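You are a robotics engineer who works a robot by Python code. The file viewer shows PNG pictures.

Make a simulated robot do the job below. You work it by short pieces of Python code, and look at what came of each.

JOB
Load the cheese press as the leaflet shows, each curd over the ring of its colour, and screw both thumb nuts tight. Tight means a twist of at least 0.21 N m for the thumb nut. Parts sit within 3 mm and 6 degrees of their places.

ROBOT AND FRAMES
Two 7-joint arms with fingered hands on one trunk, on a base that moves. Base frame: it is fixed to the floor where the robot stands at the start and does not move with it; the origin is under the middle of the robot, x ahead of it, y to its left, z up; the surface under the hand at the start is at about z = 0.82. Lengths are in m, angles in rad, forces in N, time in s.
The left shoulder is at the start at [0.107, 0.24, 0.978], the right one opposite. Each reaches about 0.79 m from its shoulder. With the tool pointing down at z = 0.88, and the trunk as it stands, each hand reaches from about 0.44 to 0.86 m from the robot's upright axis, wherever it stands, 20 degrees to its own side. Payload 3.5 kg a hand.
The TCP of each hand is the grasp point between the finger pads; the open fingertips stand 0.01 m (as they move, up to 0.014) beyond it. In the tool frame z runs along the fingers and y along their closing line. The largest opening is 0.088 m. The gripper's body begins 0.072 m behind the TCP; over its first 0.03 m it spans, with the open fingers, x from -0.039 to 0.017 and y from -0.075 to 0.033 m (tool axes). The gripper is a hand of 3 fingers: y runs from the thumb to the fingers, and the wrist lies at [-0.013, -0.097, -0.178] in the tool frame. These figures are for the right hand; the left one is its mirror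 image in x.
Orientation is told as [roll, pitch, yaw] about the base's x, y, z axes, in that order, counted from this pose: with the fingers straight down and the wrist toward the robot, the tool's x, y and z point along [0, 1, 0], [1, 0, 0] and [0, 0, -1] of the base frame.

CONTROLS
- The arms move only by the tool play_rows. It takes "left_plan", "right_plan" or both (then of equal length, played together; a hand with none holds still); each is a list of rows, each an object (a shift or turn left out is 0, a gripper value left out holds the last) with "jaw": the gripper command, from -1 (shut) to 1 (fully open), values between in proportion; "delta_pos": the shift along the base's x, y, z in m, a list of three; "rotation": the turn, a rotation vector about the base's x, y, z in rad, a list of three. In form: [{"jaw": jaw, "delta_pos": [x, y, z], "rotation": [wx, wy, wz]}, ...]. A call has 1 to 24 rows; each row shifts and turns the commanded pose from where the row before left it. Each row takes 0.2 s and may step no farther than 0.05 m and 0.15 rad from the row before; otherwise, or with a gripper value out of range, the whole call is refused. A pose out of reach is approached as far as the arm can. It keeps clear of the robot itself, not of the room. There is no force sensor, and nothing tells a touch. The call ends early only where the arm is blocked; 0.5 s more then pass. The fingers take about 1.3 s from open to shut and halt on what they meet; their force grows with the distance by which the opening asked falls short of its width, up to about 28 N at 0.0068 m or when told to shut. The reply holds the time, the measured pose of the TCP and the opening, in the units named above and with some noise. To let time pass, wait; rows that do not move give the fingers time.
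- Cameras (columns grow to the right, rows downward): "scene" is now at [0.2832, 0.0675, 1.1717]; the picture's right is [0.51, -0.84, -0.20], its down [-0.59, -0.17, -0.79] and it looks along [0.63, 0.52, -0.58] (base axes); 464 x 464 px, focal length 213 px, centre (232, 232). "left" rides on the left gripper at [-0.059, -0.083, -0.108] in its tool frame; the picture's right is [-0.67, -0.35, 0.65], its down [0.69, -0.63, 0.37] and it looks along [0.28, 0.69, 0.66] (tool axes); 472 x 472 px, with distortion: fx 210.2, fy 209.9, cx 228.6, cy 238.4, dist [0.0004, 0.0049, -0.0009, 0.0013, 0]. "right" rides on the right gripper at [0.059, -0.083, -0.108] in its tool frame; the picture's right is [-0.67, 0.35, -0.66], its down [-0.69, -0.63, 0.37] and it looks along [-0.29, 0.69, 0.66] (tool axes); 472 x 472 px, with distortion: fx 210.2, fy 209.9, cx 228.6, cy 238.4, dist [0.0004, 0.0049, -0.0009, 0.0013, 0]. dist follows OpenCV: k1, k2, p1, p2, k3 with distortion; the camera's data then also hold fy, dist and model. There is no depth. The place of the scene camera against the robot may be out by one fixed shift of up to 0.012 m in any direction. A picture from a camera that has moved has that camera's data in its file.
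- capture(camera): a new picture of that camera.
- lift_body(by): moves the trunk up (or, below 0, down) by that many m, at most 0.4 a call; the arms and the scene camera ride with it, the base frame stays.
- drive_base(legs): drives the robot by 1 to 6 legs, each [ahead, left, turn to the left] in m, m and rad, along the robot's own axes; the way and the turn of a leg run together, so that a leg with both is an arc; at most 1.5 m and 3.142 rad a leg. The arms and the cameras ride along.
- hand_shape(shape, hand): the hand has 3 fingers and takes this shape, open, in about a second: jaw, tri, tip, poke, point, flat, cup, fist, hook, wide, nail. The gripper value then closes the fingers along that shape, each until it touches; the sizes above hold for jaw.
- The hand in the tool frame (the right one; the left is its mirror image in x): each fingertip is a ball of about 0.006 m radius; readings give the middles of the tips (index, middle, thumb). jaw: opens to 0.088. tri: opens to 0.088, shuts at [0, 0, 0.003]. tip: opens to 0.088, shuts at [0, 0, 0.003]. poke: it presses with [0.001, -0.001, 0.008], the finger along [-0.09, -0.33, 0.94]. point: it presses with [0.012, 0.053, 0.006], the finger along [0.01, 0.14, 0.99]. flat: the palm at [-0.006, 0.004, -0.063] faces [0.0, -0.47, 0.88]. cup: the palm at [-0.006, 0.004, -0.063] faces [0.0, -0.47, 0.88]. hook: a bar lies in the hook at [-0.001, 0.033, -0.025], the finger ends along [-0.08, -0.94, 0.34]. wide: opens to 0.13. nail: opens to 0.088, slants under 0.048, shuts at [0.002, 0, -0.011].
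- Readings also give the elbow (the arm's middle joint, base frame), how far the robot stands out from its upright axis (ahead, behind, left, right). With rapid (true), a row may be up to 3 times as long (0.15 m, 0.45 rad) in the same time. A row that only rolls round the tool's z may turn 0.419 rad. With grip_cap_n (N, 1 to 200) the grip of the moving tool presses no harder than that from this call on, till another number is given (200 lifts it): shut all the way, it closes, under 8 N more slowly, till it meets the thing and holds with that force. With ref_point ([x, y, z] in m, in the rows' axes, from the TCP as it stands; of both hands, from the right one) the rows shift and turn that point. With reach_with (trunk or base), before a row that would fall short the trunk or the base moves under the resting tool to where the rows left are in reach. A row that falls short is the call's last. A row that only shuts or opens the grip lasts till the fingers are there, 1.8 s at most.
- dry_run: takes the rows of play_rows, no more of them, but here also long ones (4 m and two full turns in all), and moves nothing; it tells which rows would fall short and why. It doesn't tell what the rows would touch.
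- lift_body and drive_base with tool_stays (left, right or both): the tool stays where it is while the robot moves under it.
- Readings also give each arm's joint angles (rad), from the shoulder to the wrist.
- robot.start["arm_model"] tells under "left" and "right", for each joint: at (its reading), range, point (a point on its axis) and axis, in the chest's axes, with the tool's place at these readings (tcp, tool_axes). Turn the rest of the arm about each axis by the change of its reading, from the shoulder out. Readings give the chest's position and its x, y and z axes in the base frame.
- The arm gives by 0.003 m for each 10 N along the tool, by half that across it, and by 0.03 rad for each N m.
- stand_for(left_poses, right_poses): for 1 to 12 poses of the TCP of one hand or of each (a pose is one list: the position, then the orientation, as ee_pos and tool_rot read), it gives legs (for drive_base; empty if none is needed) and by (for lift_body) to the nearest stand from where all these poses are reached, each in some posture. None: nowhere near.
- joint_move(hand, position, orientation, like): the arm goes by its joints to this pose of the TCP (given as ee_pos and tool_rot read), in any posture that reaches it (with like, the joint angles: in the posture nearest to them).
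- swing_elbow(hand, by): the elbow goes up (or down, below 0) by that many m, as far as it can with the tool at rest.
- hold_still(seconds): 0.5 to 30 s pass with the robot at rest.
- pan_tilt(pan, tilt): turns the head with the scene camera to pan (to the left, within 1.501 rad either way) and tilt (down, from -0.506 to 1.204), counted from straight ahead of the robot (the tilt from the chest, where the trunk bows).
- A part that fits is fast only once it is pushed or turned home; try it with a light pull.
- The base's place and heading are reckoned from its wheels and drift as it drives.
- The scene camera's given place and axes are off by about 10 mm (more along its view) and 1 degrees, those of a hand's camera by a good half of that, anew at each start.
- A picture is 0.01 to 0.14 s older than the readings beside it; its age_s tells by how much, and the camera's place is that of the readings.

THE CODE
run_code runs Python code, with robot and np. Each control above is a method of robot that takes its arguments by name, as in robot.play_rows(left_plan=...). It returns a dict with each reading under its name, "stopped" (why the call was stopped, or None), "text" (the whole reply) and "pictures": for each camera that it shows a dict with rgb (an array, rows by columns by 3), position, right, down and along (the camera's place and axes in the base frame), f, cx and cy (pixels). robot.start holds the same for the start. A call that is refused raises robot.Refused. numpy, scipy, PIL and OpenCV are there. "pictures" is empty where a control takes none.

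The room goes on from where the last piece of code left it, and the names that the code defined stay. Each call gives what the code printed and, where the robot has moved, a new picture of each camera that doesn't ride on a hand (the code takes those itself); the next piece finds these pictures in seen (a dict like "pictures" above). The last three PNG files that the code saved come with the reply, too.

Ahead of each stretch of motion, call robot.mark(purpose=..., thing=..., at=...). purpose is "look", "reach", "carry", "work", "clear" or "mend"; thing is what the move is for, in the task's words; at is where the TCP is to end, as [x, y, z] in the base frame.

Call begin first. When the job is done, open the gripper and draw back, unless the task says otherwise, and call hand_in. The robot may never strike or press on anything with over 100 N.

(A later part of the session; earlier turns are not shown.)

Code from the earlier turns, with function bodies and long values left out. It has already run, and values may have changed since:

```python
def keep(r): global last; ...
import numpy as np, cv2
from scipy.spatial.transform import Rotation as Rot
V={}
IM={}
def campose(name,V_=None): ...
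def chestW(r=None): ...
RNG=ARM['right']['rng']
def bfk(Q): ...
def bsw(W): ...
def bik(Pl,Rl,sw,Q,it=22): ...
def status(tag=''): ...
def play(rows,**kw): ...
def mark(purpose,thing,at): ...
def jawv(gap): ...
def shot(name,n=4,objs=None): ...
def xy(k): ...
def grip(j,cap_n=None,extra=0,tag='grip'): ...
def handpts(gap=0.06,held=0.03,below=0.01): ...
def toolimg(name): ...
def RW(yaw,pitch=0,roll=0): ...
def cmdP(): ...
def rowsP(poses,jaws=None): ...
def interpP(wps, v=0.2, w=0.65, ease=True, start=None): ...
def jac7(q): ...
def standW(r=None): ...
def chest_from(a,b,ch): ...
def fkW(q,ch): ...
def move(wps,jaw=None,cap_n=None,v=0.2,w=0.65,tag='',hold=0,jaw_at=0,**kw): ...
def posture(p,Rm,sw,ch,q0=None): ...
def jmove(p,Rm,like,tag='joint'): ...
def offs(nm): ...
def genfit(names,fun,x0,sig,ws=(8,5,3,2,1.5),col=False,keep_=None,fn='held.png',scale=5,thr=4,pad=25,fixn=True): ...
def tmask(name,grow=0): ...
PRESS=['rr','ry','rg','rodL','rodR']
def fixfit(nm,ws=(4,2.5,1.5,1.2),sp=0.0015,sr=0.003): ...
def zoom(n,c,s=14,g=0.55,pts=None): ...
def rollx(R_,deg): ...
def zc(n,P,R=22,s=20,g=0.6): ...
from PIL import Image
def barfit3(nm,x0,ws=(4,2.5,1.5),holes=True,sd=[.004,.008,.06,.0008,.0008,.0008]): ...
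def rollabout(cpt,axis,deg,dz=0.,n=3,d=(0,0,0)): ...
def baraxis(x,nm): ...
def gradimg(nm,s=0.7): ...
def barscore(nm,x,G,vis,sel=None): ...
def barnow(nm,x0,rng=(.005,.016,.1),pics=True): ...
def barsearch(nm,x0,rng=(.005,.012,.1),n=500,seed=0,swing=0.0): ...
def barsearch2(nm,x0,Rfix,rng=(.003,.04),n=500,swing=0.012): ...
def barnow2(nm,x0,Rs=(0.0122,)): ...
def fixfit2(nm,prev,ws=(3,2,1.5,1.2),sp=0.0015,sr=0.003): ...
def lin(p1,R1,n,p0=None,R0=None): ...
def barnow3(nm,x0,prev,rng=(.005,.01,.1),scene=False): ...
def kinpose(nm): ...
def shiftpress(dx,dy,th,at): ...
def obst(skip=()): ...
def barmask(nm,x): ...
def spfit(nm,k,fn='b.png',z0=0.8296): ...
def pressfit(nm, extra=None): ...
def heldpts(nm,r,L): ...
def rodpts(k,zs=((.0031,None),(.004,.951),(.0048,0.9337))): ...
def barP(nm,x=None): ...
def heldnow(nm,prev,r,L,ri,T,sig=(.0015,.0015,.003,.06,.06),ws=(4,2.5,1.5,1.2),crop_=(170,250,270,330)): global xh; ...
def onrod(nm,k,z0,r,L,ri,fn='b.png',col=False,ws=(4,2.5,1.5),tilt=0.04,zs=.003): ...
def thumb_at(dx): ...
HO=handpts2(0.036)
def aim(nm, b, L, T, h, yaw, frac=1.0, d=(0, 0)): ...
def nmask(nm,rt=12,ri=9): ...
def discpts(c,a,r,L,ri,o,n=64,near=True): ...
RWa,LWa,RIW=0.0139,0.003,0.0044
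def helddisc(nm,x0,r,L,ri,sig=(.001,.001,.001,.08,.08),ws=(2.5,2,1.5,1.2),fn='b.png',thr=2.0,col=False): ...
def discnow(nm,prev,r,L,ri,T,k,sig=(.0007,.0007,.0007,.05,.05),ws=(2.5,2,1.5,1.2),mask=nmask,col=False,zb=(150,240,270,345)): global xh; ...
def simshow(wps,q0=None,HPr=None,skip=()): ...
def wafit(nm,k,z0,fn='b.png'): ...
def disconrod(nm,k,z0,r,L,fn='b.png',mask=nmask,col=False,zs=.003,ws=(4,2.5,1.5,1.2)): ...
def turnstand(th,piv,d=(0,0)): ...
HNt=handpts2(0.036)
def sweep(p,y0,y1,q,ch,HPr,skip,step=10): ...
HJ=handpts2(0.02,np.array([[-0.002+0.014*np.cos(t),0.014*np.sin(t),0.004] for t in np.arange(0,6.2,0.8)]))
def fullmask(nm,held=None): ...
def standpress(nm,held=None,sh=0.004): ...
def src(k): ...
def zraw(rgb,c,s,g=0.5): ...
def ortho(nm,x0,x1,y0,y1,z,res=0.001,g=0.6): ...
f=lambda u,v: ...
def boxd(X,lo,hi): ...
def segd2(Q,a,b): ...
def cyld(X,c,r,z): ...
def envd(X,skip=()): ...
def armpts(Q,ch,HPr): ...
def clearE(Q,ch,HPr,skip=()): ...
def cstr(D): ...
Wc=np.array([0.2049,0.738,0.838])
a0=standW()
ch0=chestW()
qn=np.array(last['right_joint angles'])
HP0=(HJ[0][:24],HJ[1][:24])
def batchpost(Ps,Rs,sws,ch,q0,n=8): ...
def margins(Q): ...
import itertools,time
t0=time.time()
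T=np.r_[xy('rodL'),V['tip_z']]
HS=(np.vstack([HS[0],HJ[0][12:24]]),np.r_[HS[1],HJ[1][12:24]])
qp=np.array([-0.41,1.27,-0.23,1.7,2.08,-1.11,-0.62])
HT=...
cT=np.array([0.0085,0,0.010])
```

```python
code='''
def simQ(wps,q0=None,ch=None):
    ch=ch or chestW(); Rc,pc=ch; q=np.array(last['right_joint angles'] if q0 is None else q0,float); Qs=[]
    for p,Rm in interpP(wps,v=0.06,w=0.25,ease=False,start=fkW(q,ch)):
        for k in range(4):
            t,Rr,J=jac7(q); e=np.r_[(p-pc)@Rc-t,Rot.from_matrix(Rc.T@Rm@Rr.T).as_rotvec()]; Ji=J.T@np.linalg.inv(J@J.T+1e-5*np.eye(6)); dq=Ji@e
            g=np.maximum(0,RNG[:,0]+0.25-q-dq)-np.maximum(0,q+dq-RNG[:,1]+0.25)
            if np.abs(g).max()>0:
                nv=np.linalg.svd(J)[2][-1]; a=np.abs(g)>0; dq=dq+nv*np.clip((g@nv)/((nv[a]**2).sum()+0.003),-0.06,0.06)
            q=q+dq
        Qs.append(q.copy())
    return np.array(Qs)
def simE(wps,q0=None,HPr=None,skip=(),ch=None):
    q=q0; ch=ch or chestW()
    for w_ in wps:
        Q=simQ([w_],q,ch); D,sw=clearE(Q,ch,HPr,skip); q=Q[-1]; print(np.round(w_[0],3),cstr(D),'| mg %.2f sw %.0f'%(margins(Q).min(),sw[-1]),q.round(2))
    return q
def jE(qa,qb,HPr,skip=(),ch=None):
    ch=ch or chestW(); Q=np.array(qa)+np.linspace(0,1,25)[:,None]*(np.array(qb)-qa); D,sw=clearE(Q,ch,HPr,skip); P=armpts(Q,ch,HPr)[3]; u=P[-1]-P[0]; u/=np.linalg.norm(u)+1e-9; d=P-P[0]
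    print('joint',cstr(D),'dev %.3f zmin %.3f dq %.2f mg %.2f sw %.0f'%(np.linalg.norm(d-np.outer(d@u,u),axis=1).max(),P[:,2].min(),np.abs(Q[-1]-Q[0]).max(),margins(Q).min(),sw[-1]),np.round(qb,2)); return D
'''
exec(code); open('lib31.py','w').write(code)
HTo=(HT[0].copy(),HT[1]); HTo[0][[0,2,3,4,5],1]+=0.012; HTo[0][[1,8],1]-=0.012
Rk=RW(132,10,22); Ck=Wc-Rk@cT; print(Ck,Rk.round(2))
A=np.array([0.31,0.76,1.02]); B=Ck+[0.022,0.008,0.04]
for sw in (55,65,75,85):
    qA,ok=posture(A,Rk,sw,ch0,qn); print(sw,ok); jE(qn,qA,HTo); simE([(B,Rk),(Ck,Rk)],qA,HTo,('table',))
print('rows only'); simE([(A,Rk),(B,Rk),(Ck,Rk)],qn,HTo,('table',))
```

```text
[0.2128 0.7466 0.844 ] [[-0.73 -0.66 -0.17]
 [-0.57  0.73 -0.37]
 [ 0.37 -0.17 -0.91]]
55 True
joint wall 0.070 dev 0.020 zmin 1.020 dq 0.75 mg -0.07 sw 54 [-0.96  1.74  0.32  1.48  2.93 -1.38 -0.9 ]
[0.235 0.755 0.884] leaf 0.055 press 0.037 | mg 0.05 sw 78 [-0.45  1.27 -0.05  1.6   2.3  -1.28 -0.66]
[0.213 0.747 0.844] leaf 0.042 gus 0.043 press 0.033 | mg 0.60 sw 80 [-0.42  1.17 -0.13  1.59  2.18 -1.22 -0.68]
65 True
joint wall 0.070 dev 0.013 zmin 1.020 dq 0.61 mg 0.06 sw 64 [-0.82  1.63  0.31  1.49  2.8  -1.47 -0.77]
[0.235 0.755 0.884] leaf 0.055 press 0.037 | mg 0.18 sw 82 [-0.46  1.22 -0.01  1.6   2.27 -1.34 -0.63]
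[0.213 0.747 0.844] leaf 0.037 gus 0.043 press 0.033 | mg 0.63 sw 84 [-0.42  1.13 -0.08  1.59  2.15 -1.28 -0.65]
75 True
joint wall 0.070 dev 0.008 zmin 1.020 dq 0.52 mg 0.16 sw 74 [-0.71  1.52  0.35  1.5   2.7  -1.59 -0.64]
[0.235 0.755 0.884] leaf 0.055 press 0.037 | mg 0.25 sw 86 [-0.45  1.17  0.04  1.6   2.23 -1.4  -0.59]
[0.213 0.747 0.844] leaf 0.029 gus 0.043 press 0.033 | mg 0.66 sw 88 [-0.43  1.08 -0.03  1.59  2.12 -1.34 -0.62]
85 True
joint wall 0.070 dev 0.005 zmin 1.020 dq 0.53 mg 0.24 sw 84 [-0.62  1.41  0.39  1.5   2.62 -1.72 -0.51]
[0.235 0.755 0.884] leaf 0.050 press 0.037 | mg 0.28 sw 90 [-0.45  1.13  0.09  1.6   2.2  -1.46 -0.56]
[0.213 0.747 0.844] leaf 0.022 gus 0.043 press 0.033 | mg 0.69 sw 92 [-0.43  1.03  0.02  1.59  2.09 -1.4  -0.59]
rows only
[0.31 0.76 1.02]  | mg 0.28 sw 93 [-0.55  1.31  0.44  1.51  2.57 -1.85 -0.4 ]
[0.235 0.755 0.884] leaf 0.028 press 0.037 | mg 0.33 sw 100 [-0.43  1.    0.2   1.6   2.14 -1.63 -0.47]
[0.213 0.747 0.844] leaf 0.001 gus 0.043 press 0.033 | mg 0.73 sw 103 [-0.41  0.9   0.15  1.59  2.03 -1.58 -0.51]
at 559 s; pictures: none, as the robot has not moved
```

```python
for A in (np.array([0.275,0.76,0.965]),np.array([0.26,0.76,0.935])):
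  for sw in (60,68):
    qA,ok=posture(A,Rk,sw,ch0,qn); print(A,sw,ok); jE(qn,qA,HTo); qC=simE([(B,Rk),(Ck,Rk)],qA,HTo,('table',))
print('out')
qO=simE([(B,Rk),(np.array([0.275,0.76,0.965]),Rk)],qC,HT,('table',))
for phi,pt_,sw in ((305,82,50),(305,82,65),(300,82,60),(310,82,60)):
    Rl=RW(phi+180,pt_,0); Pl=T+[0,0,0.045]-Rl@cT; qL,ok=posture(Pl,Rl,sw,ch0,qO); print(phi,pt_,sw,ok,Pl); jE(qO,qL,HT); simE([(Pl-[0,0,0.051],Rl)],qL,HT,('rodL',))
```

```text
[0.275 0.76  0.965] 60 True
joint leaf 0.065 press 0.054 wall 0.070 dev 0.027 zmin 0.965 dq 0.85 mg 0.15 sw 59 [-0.65  1.62  0.01  1.59  2.72 -1.23 -0.86]
[0.235 0.755 0.884] leaf 0.055 press 0.037 | mg 0.25 sw 69 [-0.43  1.38 -0.19  1.6   2.39 -1.15 -0.77]
[0.213 0.747 0.844] leaf 0.051 gus 0.043 press 0.033 | mg 0.50 sw 71 [-0.38  1.28 -0.27  1.59  2.27 -1.09 -0.77]
[0.275 0.76  0.965] 68 True
joint leaf 0.065 press 0.052 wall 0.070 dev 0.020 zmin 0.965 dq 0.76 mg 0.25 sw 67 [-0.63  1.53  0.1   1.59  2.61 -1.32 -0.75]
[0.235 0.755 0.884] leaf 0.055 press 0.037 | mg 0.28 sw 71 [-0.44  1.35 -0.15  1.6   2.37 -1.18 -0.74]
[0.213 0.747 0.844] leaf 0.049 gus 0.043 press 0.033 | mg 0.52 sw 73 [-0.39  1.26 -0.24  1.59  2.25 -1.12 -0.75]
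[0.26  0.76  0.935] 60 True
joint leaf 0.065 press 0.041 rodL 0.059 wall 0.070 dev 0.035 zmin 0.935 dq 0.94 mg 0.22 sw 59 [-0.51  1.59 -0.16  1.6   2.64 -1.15 -0.87]
[0.235 0.755 0.884] leaf 0.055 press 0.037 | mg 0.25 sw 63 [-0.39  1.45 -0.3   1.61  2.47 -1.07 -0.85]
[0.213 0.747 0.844] leaf 0.055 gus 0.043 press 0.033 | mg 0.42 sw 65 [-0.34  1.35 -0.38  1.6   2.35 -1.   -0.84]
[0.26  0.76  0.935] 68 True
joint leaf 0.065 press 0.037 rodL 0.061 wall 0.070 dev 0.026 zmin 0.935 dq 0.84 mg 0.28 sw 67 [-0.54  1.49 -0.04  1.6   2.54 -1.24 -0.76]
[0.235 0.755 0.884] leaf 0.055 press 0.037 | mg 0.35 sw 70 [-0.43  1.37 -0.18  1.6   2.38 -1.16 -0.76]
[0.213 0.747 0.844] leaf 0.050 gus 0.043 press 0.033 | mg 0.51 sw 72 [-0.39  1.27 -0.26  1.59  2.27 -1.1  -0.76]
out
[0.235 0.755 0.884] leaf 0.055 gus 0.051 press 0.036 | mg 0.48 sw 70 [-0.43  1.37 -0.18  1.6   2.38 -1.16 -0.76]
[0.275 0.76  0.965] leaf 0.055 press 0.039 | mg 0.25 sw 67 [-0.63  1.52  0.1   1.59  2.61 -1.32 -0.75]
305 82 50 True [0.3744 0.9099 1.0216]
joint leaf 0.033 gus 0.028 press 0.005 rodL -0.000 table 0.017 dev 0.098 zmin 0.869 dq 1.98 mg 0.25 sw 49 [ 1.25  1.11 -1.88  0.85  2.23 -1.98 -0.02]
[0.374 0.91  0.971] leaf 0.030 press 0.009 | mg 0.61 sw 47 [ 1.13  0.98 -1.86  0.65  2.2  -1.88 -0.12]
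305 82 65 True [0.3744 0.9099 1.0216]
joint leaf 0.040 gus 0.053 press 0.000 rodL -0.007 table 0.035 dev 0.085 zmin 0.887 dq 1.74 mg 0.25 sw 64 [ 1.1   1.13 -1.53  0.85  2.09 -2.15  0.06]
[0.374 0.91  0.971] leaf 0.029 press 0.009 | mg 0.61 sw 63 [ 1.03  0.99 -1.52  0.65  2.   -2.02 -0.06]
300 82 60 True [0.3756 0.9098 1.0216]
joint leaf 0.044 gus 0.052 press -0.002 rodL -0.008 table 0.021 dev 0.096 zmin 0.873 dq 1.78 mg 0.25 sw 59 [ 1.14  1.07 -1.64  0.7   2.19 -2.13  0.03]
[0.376 0.91  0.971] leaf 0.024 press 0.009 | mg 0.35 sw 58 [ 1.05  0.88 -1.62  0.39  2.11 -2.   -0.15]
310 82 60 True [0.3733 0.91   1.0216]
joint leaf 0.032 gus 0.039 press 0.006 rodL -0.002 table 0.035 dev 0.084 zmin 0.887 dq 1.79 mg 0.25 sw 59 [ 1.16  1.18 -1.66  0.97  2.08 -2.05  0.02]
[0.373 0.91  0.971] leaf 0.025 press 0.009 | mg 0.78 sw 58 [ 1.07  1.06 -1.64  0.81  2.01 -1.93 -0.07]
at 559 s; pictures: none, as the robot has not moved
```

```python
A=np.array([0.275,0.76,0.965]); qA,ok=posture(A,Rk,66,ch0,qn); D=jE(qn,qA,HO); assert min(v.min() for v in D.values())>0.025
mark('mend','washer',Ck)
keep(robot.hand_shape(shape='tip',hand='right')); print(last['right_fingertips'],last['right_finger_gap'])
jmove(A,Rk,qA)
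print(cstr(clearE(np.array(last['right_joint angles']),chestW(),HO)[0]))
p=shot('V49',objs=PRESS)
Image.fromarray(zoom('V49',(0,0,472,472),2,0.5,pts=discpts(Wc,[np.cos(2.215),np.sin(2.215),0],RWa,LWa,None,campose('V49')[0])[0][::6])).save('a.png')
```

```text
joint leaf 0.065 press 0.053 wall 0.070 dev 0.022 zmin 0.965 dq 0.78 mg 0.22 sw 65 [-0.64  1.55  0.08  1.59  2.64 -1.3  -0.77]
[[0.0009, 0.0495, 0.0027], [-0.008, -0.0031, -0.0376], [0.0, -0.0489, 0.0011]] 0.0814
joint t 561.3 tcp [0.2754 0.7598 0.9657] yaw 132.2 err mm [ 0.4 -0.2  0.7] mrad [ 4. -6. -2.] gap 0.0878 q [-0.65  1.51  0.12  1.59  2.6  -1.34 -0.74] sw 68 clr 0.084 
leaf 0.066 press 0.064
at 561 s; pictures: scene, a.png
```

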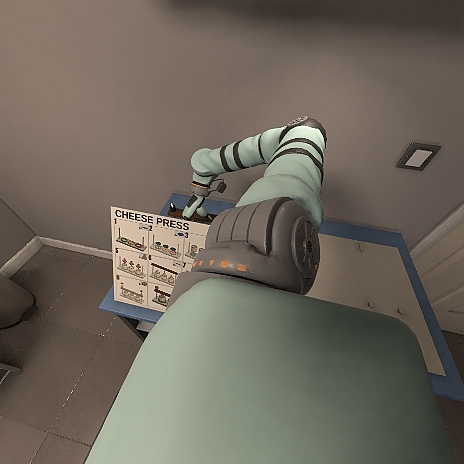

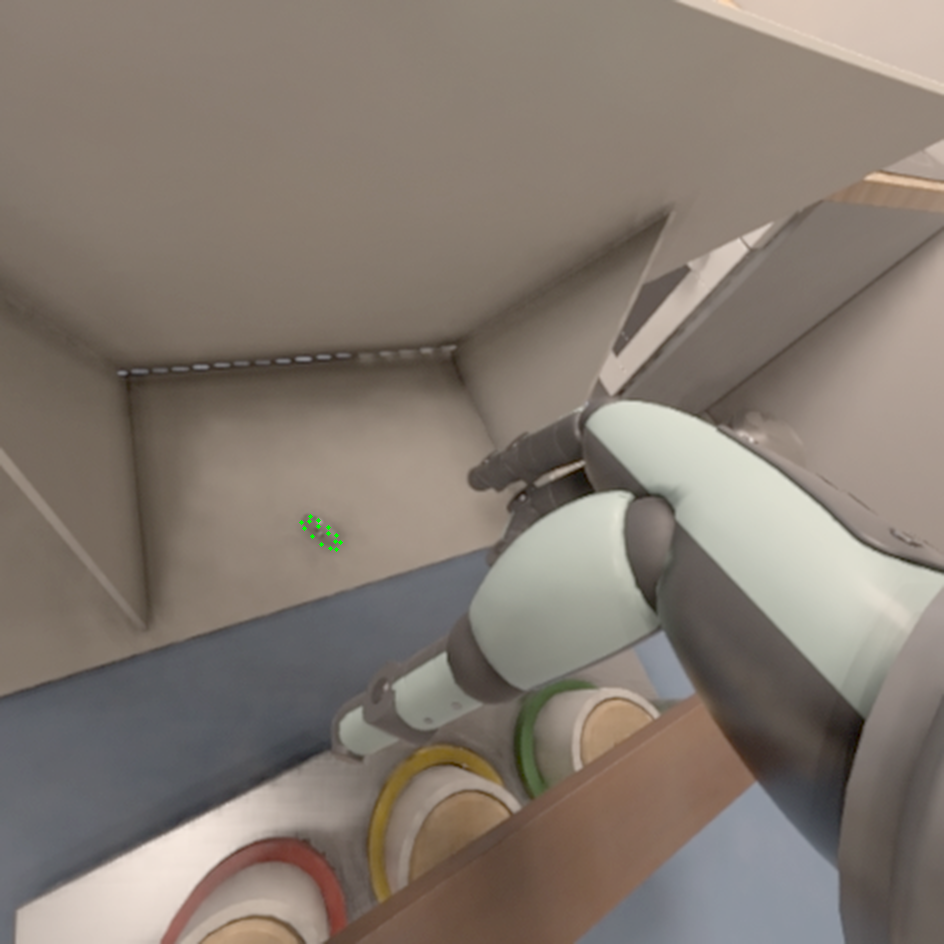

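```python
fullmask('V49'); fixfit('V49'); fullmask('V48'); fixfit('V48'); IM['V49']['mask']=None; IM['V48']['mask']=None
wfun=lambda x,o:discpts(np.r_[x[:2],x[2]],[np.cos(x[3]),np.sin(x[3]),x[4]],RWa,LWa,None,o)
xw=genfit(['V49','V48'],wfun,[0.2049,0.738,0.838,2.215,0],[.003,.003,.003,.15,.02],ws=(3,2,1.5,1.2),fn='b.png',thr=1.5,pad=8)
Wc=xw[:3].copy(); Ck=Wc-Rk@cT; B=Ck+[0.014,0.008,0.036]
simE([(B,Rk)],None,HTo,('table',))
move([(B,Rk)],jaw=jawv(0.026),v=0.08,hold=1); print(last['right_fingertips'],cstr(clearE(np.array(last['right_joint angles']),chestW(),HTo,('table',))[0]))
p=shot('V50',objs=PRESS)
Image.fromarray(zoom('V50',(130,210,290,350),7,0.5,pts=wfun(xw,campose('V50')[0])[0][::3])).save('a.png')
```

```text
{'V49': (166, 0.27)}
{'V48': (155, 0.25)}
fit [ 0.2059  0.7389  0.8407  2.2026 -0.0003] sd [0.0008 0.0003 0.0014 0.0211 0.0125] n 156 res 0.22
[0.228 0.755 0.883] leaf 0.050 gus 0.069 press 0.043 | mg 0.29 sw 72 [-0.45  1.34 -0.14  1.63  2.34 -1.18 -0.72]
 t 563.5 tcp [0.2277 0.7547 0.8844] yaw 132.2 err mm [-0.1 -0.8  1.7] mrad [ 3. -4. -3.] gap 0.0266 q [-0.46  1.34 -0.14  1.63  2.35 -1.17 -0.73] sw 72 clr 0.055 
[[0.0001, 0.0191, 0.0035], [-0.007, -0.0031, -0.0401], [-0.0003, -0.0201, 0.0029]] leaf 0.050 gus 0.069 press 0.043
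at 564 s; pictures: scene, b.png, a.png
```

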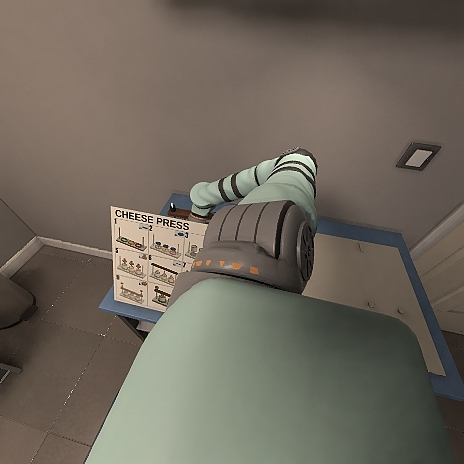

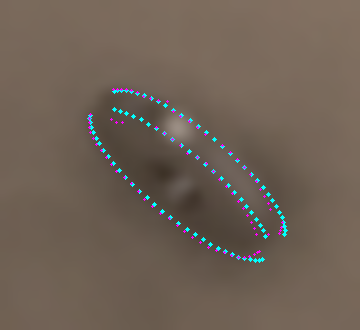

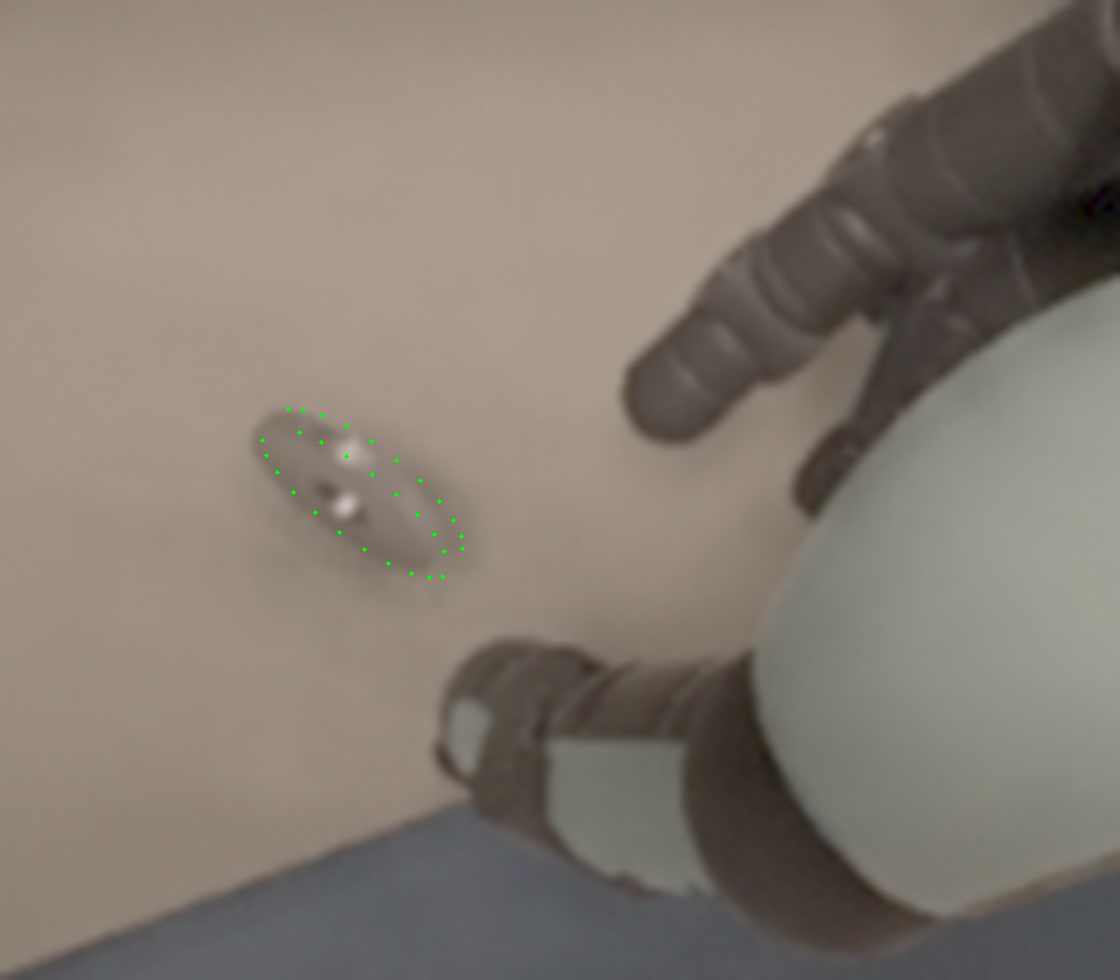

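```python
fullmask('V50'); fixfit('V50'); print(offs('V50')); IM['V50']['mask']=None
xw=genfit(['V50','V49','V48'],wfun,xw,[.003,.003,.003,.15,.02],ws=(3,2,1.5,1.2),fn='b.png',thr=1.5,pad=8); print(np.degrees(xw[3]))
Wc=xw[:3].copy(); Rk=RW(129,6,22); cT=np.array([0.0085,0,0.0102]); O=offs('V50')[0]; Ck=Wc-Rk@cT-O*0.5
Q=simQ([(Ck,Rk)]); D,sw=clearE(Q,chestW(),HTo,('table',)); print(Ck,cstr(D)); assert min(v.min() for v in D.values())>0.022
move([(Ck+[0.004,0.003,0.012],Rk),(Ck,Rk)],v=0.05,hold=1)
p=shot('V51',objs=PRESS); fullmask('V51'); fixfit2('V51','V50'); tmask('V51')
x1=genfit(['V51'],wfun,xw,[.0015,.0015,.001,.05,.02],ws=(3,2,1.5,1.2),fn='b.png',thr=1.5,pad=18)
pt,Rt=toolimg('V51'); print('tool',((x1[:3]-pt)@Rt*1000).round(1),((Wc-pt)@Rt*1000).round(1),(np.array([np.cos(x1[3]),np.sin(x1[3]),x1[4]])@Rt).round(2),last['right_fingertips'])
Image.fromarray(zoom('V51',(130,210,290,350),7,0.5,pts=wfun(xw,campose('V51')[0])[0][::3])).save('a.png')
```

```text
{'V50': (67, 0.12)}
(array([-0.0003, -0.0001,  0.0013]), array([ 0.0001, -0.0012,  0.0041]))
fit [0.204  0.7393 0.8387 2.1907 0.    ] sd [0.0007 0.0003 0.0014 0.0186 0.0128] n 236 res 0.33
125.5176960429306
[0.2128 0.7472 0.8443] leaf 0.047 gus 0.039 press 0.026 rodR 0.068
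 t 565.7 tcp [0.2119 0.7471 0.8446] yaw 129.0 err mm [-1.  -0.1  0.3] mrad [4. 2. 1.] gap 0.0266 q [-0.45  1.21 -0.16  1.57  2.31 -1.13 -0.82] sw 75 clr 0.052 
{}
fit [0.2031 0.7402 0.8381 2.2064 0.0056] sd [0.0003 0.0003 0.0008 0.0108 0.0086] n 86 res 0.2
tool [ 9.7  0.1 10.6] [ 9.8 -1.2 10.2] [-0.    0.99 -0.12] [[0.0001, 0.0191, 0.0035], [-0.0066, -0.0032, -0.0387], [-0.0003, -0.0201, 0.0029]]
at 566 s; pictures: scene, b.png, a.png
```

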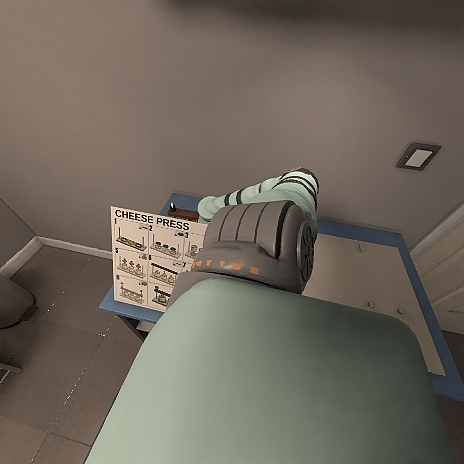

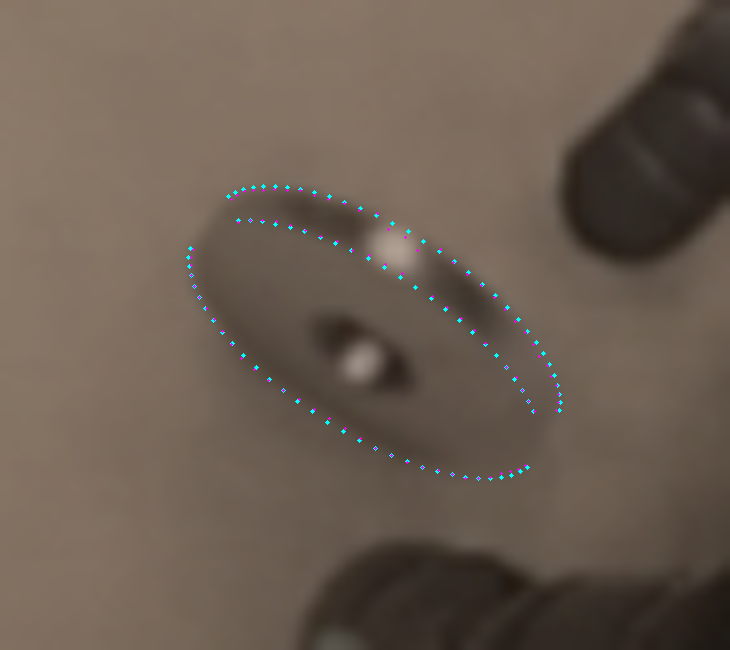

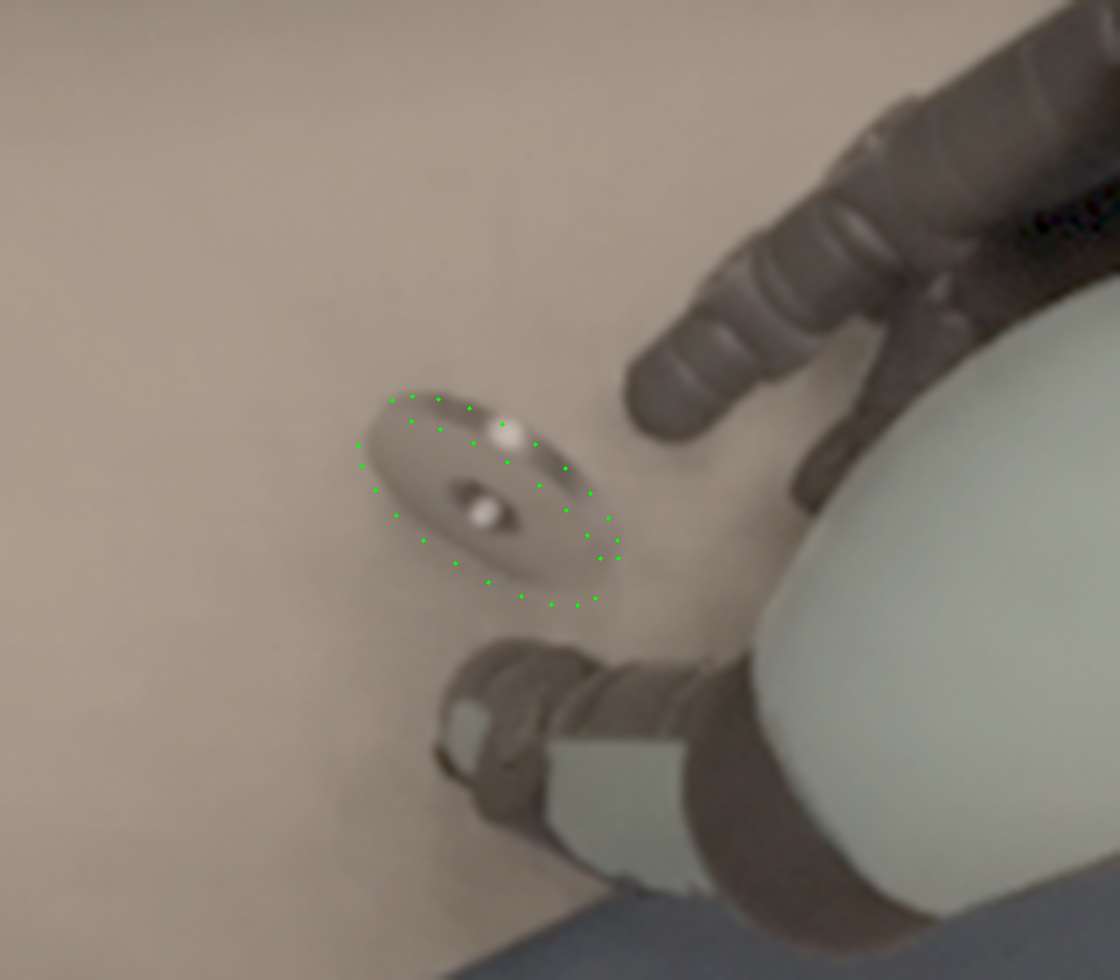

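```python
p0,R0_=cmdP()
play(rowsP(lin(p0+R0_@[0.0011,0,0.0008],R0_,2),[jawv(0.012)]*2)+[dict(delta_pos=[0,0,0])]); status()
p=shot('V52',objs=PRESS); tmask('V52')
x1=genfit(['V52'],wfun,x1,[.0015,.0015,.001,.05,.02],ws=(3,2,1.5,1.2),fn='b.png',thr=1.5,pad=18)
pt,Rt=toolimg('V52'); print('tool',((x1[:3]-pt)@Rt*1000).round(1),(np.array([np.cos(x1[3]),np.sin(x1[3]),x1[4]])@Rt).round(2),last['right_fingertips'])
```

```text
t 567.8 tcp [0.2131 0.7467 0.844 ] yaw 129.0 err mm [1.3 0.3 0.1] mrad [4. 2. 1.] gap 0.0114 q [-0.46  1.21 -0.16  1.57  2.31 -1.12 -0.82] sw 75 clr 0.052 
fit [0.2018 0.7396 0.8382 2.2103 0.0336] sd [0.0004 0.0004 0.0009 0.019  0.0117] n 62 res 0.41
tool [8.2 4.1 9.3] [ 0.01  0.99 -0.15] [[0.0008, 0.0126, 0.0044], [-0.0066, -0.0032, -0.0387], [-0.0002, -0.0127, 0.0023]]
at 568 s; pictures: scene, b.png
```

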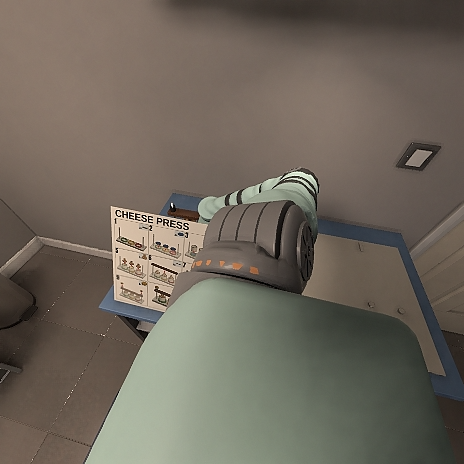

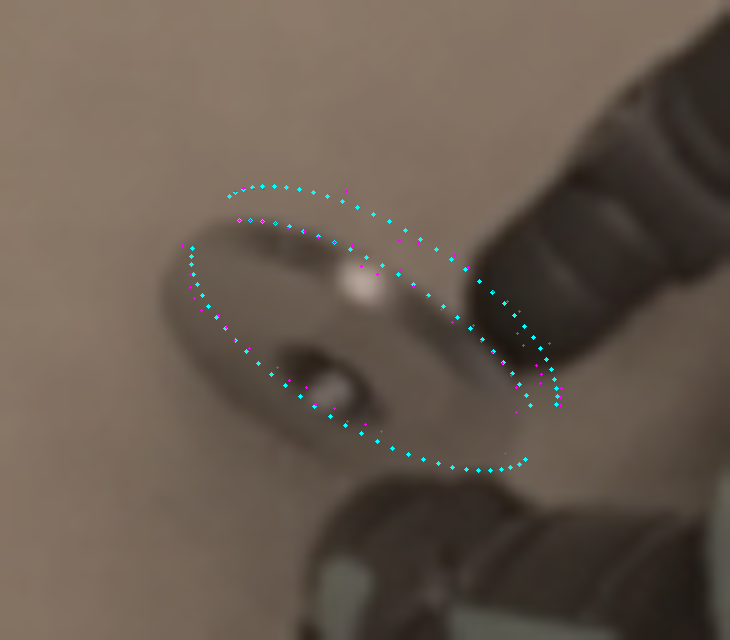

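```python
def facefit(nm,x0,sig=(.002,.002,.002,.08,.08),ws=(4,3,2,1.5,1.2),ri=None,fn='b.png',thr=1.5):
    pt,Rt=toolimg(nm); x=genfit([nm],lambda x,o:discpts(pt+Rt@x[:3],Rt@np.array([x[3],1.,x[4]]),RWa,LWa,ri,o),x0,sig,ws=ws,fn=fn,thr=thr,pad=18)
    print('  tool mm',(x[:3]*1000).round(1),'tilt',np.degrees(x[3:]).round(1)); return x
xf=facefit('V51',[0.0097,0.0,0.0106,0,-0.12],fn='a.png')
xf=facefit('V52',[0.0097,-0.003,0.0106,0,-0.12])
```

```text
fit [ 0.0093  0.0009  0.0117 -0.0012 -0.116 ] sd [0.0004 0.0007 0.0011 0.0107 0.0108] n 86 res 0.16
  tool mm [ 9.3  0.9 11.7] tilt [-0.1 -6.6]
fit [ 0.0091 -0.0024  0.01    0.0028 -0.1211] sd [0.0005 0.0008 0.0014 0.0204 0.0125] n 46 res 0.26
  tool mm [ 9.1 -2.4 10. ] tilt [ 0.2 -6.9]
at 568 s; pictures: a.png, b.png
```

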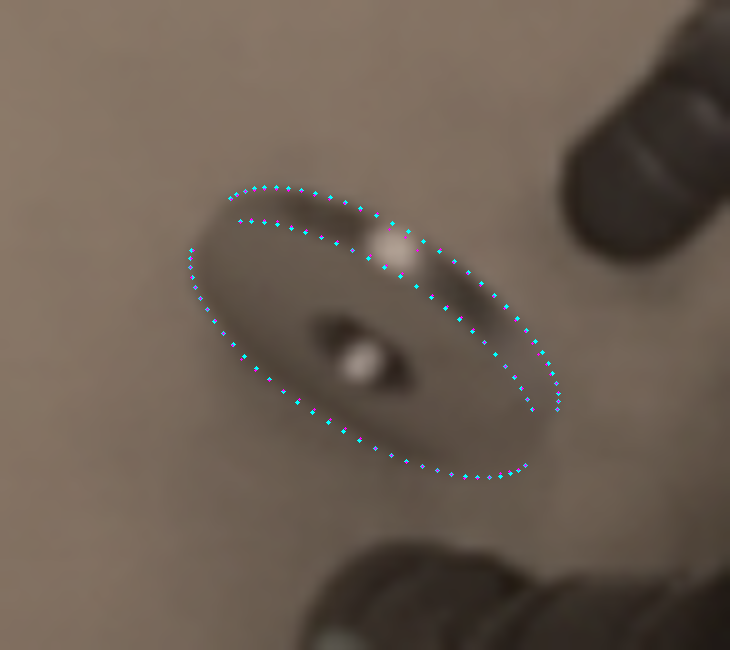

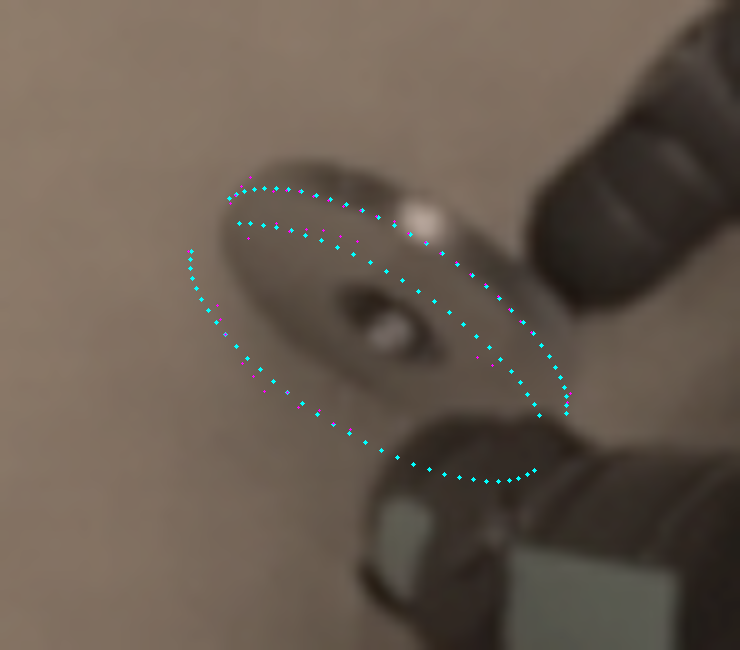

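```python
xf=facefit('V52',[0.0087,0.001,0.0103,0,-0.12],ws=(2,1.5,1.2),ri=None)
print(((Wc-toolimg('V52')[0])@toolimg('V52')[1]*1000).round(1))
```

```text
fit [ 0.0082  0.0016  0.0114  0.0061 -0.1148] sd [0.0005 0.0009 0.0014 0.0165 0.0105] n 69 res 0.16
  tool mm [ 8.2  1.6 11.4] tilt [ 0.3 -6.6]
[7.  2.4 8.5]
at 568 s; pictures: b.png
```

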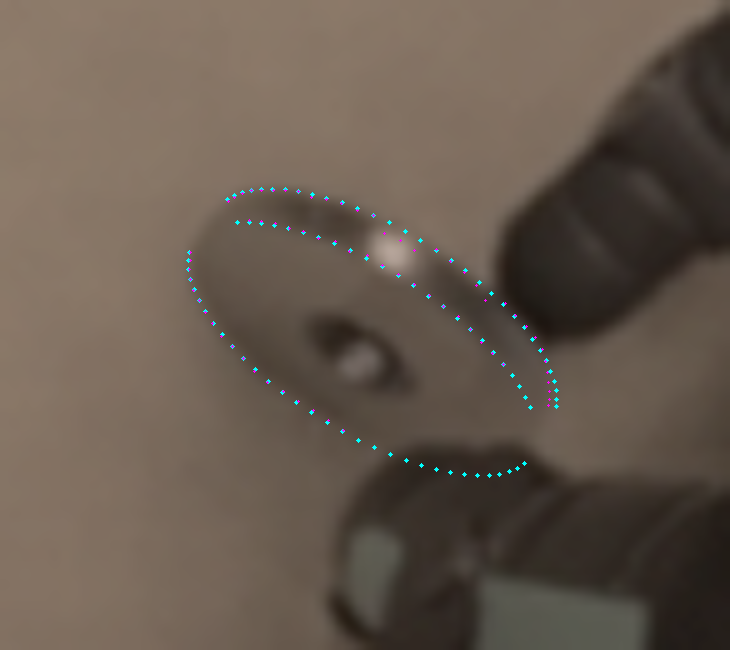

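```python
grip(-1,10,extra=1)
p=shot('V53',objs=PRESS); tmask('V53')
Image.fromarray(zoom('V53',(160,230,280,340),8,0.5)).save('a.png')
xf=facefit('V53',[0.0086,0.0,0.0107,0,0],ws=(3,2,1.5,1.2),sig=(.001,.001,.001,.15,.15))
```

```text
grip t 569.3 tcp [0.2131 0.7467 0.8439] yaw 129.0 err mm [ 1.3  0.3 -0. ] mrad [4. 2. 1.] gap 0.0002 q [-0.46  1.21 -0.16  1.57  2.31 -1.12 -0.82] sw 75 clr 0.052 
   tips [[0.0015, 0.0044, 0.0024], [-0.0078, -0.0028, -0.0444], [-0.0016, -0.006, 0.0017]]
fit [ 0.007   0.      0.0102  0.1711 -0.0351] sd [0.0004 0.0005 0.0008 0.0229 0.0126] n 41 res 0.37
  tool mm [ 7.   0.  10.2] tilt [ 9.8 -2. ]
at 569 s; pictures: scene, a.png, b.png
```

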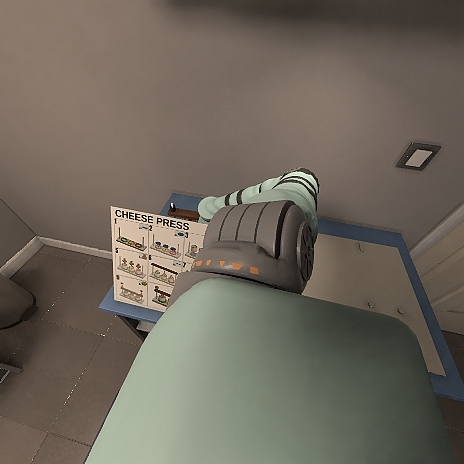

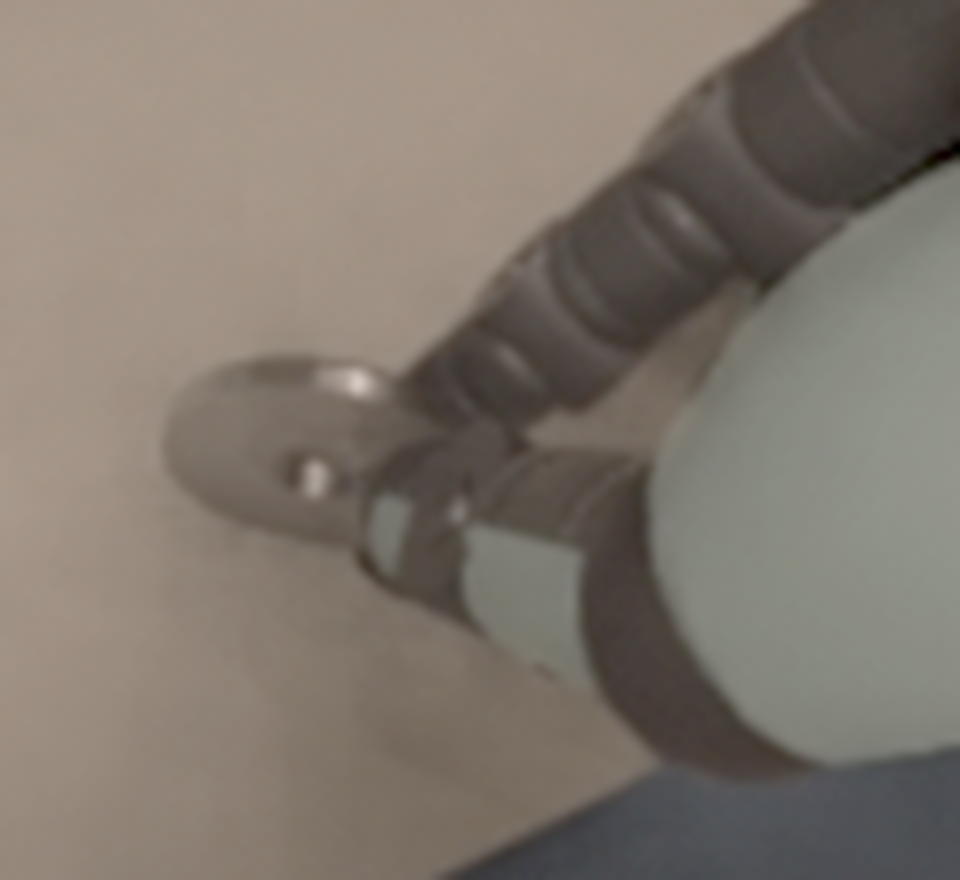

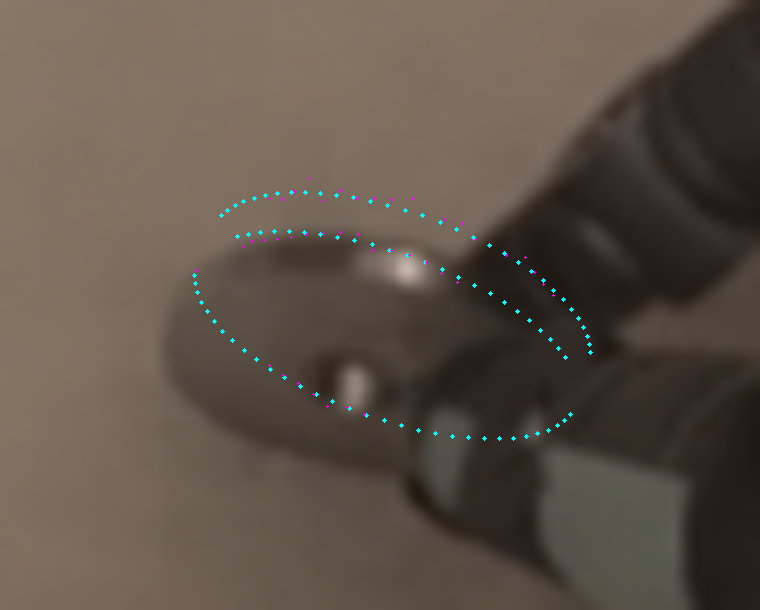

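```python
def pmask(nm):
    m=np.zeros((472,472),np.uint8); cv2.fillPoly(m,[np.array([(203,300),(204,290),(210,284),(208,277),(222,263),(260,228),(305,195),(471,250),(471,471),(400,471),(330,340),(250,332),(220,312)],np.int32)],1); IM[nm]['mask']=m>0
pmask('V53')
xf=facefit('V53',[0.008,-0.0035,0.0105,0.3,0.0],ws=(3,2,1.5,1.2),sig=(.001,.0015,.001,.15,.15))
tips=np.array(last['right_fingertips']); mid=(tips[0]+tips[2])/2; n_=np.array([xf[3],1,xf[4]]); n_/=np.linalg.norm(n_); d=mid-xf[:3]; print(d@n_,np.linalg.norm(d-n_*(d@n_)),n_,(tips[0]-tips[2])/np.linalg.norm(tips[0]-tips[2]))
```

```text
fit [ 0.007  -0.0034  0.0102  0.2905  0.1391] sd [0.0003 0.0005 0.0009 0.0189 0.0115] n 53 res 0.09
  tool mm [ 7.  -3.4 10.2] tilt [16.6  8. ]
-0.0005102749454221884 0.011046442097943622 [0.2765 0.9518 0.1324] [0.2851 0.9563 0.0644]
at 569 s; pictures: b.png
```

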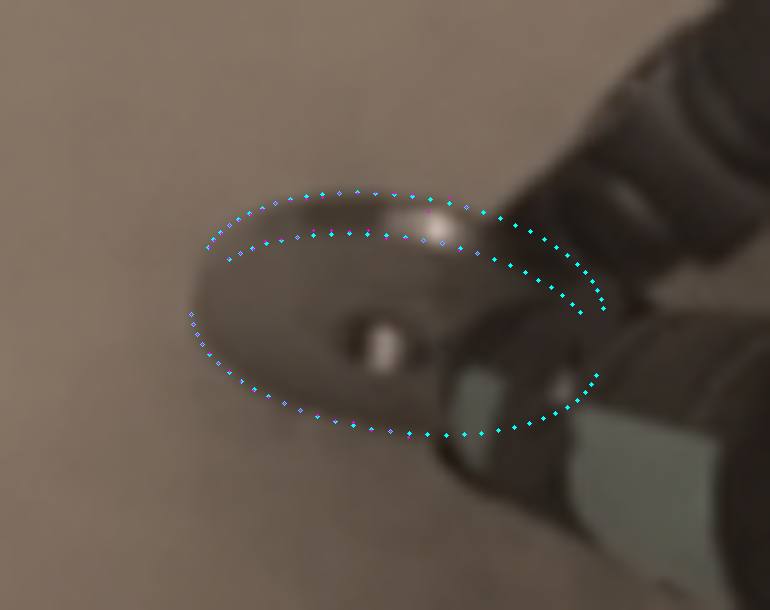

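```python
p0,R0_=cmdP(); mark('mend','washer',T)
wps=[(p0+[0.003,0.001,0.012],R0_),(np.array([0.23,0.755,0.885]),RW(132,10,22)),(np.array([0.275,0.77,0.975]),RW(130,14,20))]
simE(wps,None,HT,('table',))
move(wps,v=0.1,hold=1)
p=shot('V54',objs=PRESS); pmask('V54'); xf=facefit('V54',xf,ws=(3,2,1.5,1.2),sig=(.001,.001,.001,.1,.1)); print(last['right_fingertips'])
```

```text
[0.215 0.747 0.856] leaf 0.053 gus 0.044 press 0.032 | mg 0.54 sw 74 [-0.48  1.23 -0.13  1.6   2.32 -1.12 -0.8 ]
[0.23  0.755 0.885] leaf 0.051 gus 0.053 press 0.037 | mg 0.51 sw 72 [-0.45  1.34 -0.13  1.62  2.35 -1.18 -0.72]
[0.275 0.77  0.975] leaf 0.048 press 0.044 | mg 0.31 sw 65 [-0.67  1.58  0.14  1.64  2.55 -1.26 -0.66]
 t 571.8 tcp [0.2753 0.7707 0.9745] yaw 130.2 err mm [ 0.3  0.7 -0.5] mrad [ 3.  0. -2.] gap 0.0002 q [-0.66  1.58  0.12  1.63  2.55 -1.26 -0.68] sw 65 clr 0.076 
fit [ 0.0055 -0.0035  0.0098  0.3882  0.1659] sd [0.0004 0.0007 0.0009 0.0398 0.0465] n 17 res 0.15
  tool mm [ 5.5 -3.5  9.8] tilt [22.2  9.5]
[[0.0014, -0.0031, 0.001], [-0.0061, -0.0015, -0.0487], [-0.0072, 0.0008, -0.0009]]
at 572 s; pictures: scene, b.png
```

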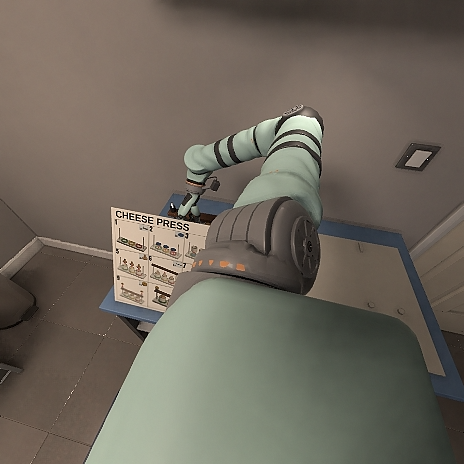

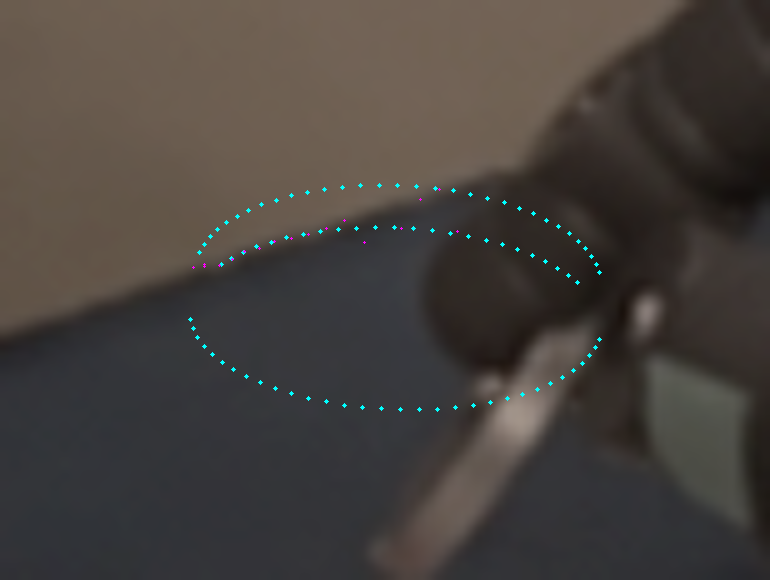

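```python
p=shot('V55',n=2,objs=PRESS)
Image.fromarray(np.hstack([zoom('V54',(165,245,265,345),6,0.45),zoom('V55',(165,245,265,345),6,0.45)])).save('a.png')
Image.fromarray(zoom('V55',(0,0,472,472),2,0.5)).save('b.png')
r=robot.capture(camera='right'); print(r.keys()); print(r['text'][:600])
```

```text
dict_keys(['stopped', 'text', 'taken', 'pictures'])
taken
at 572 s; pictures: a.png, b.png
```

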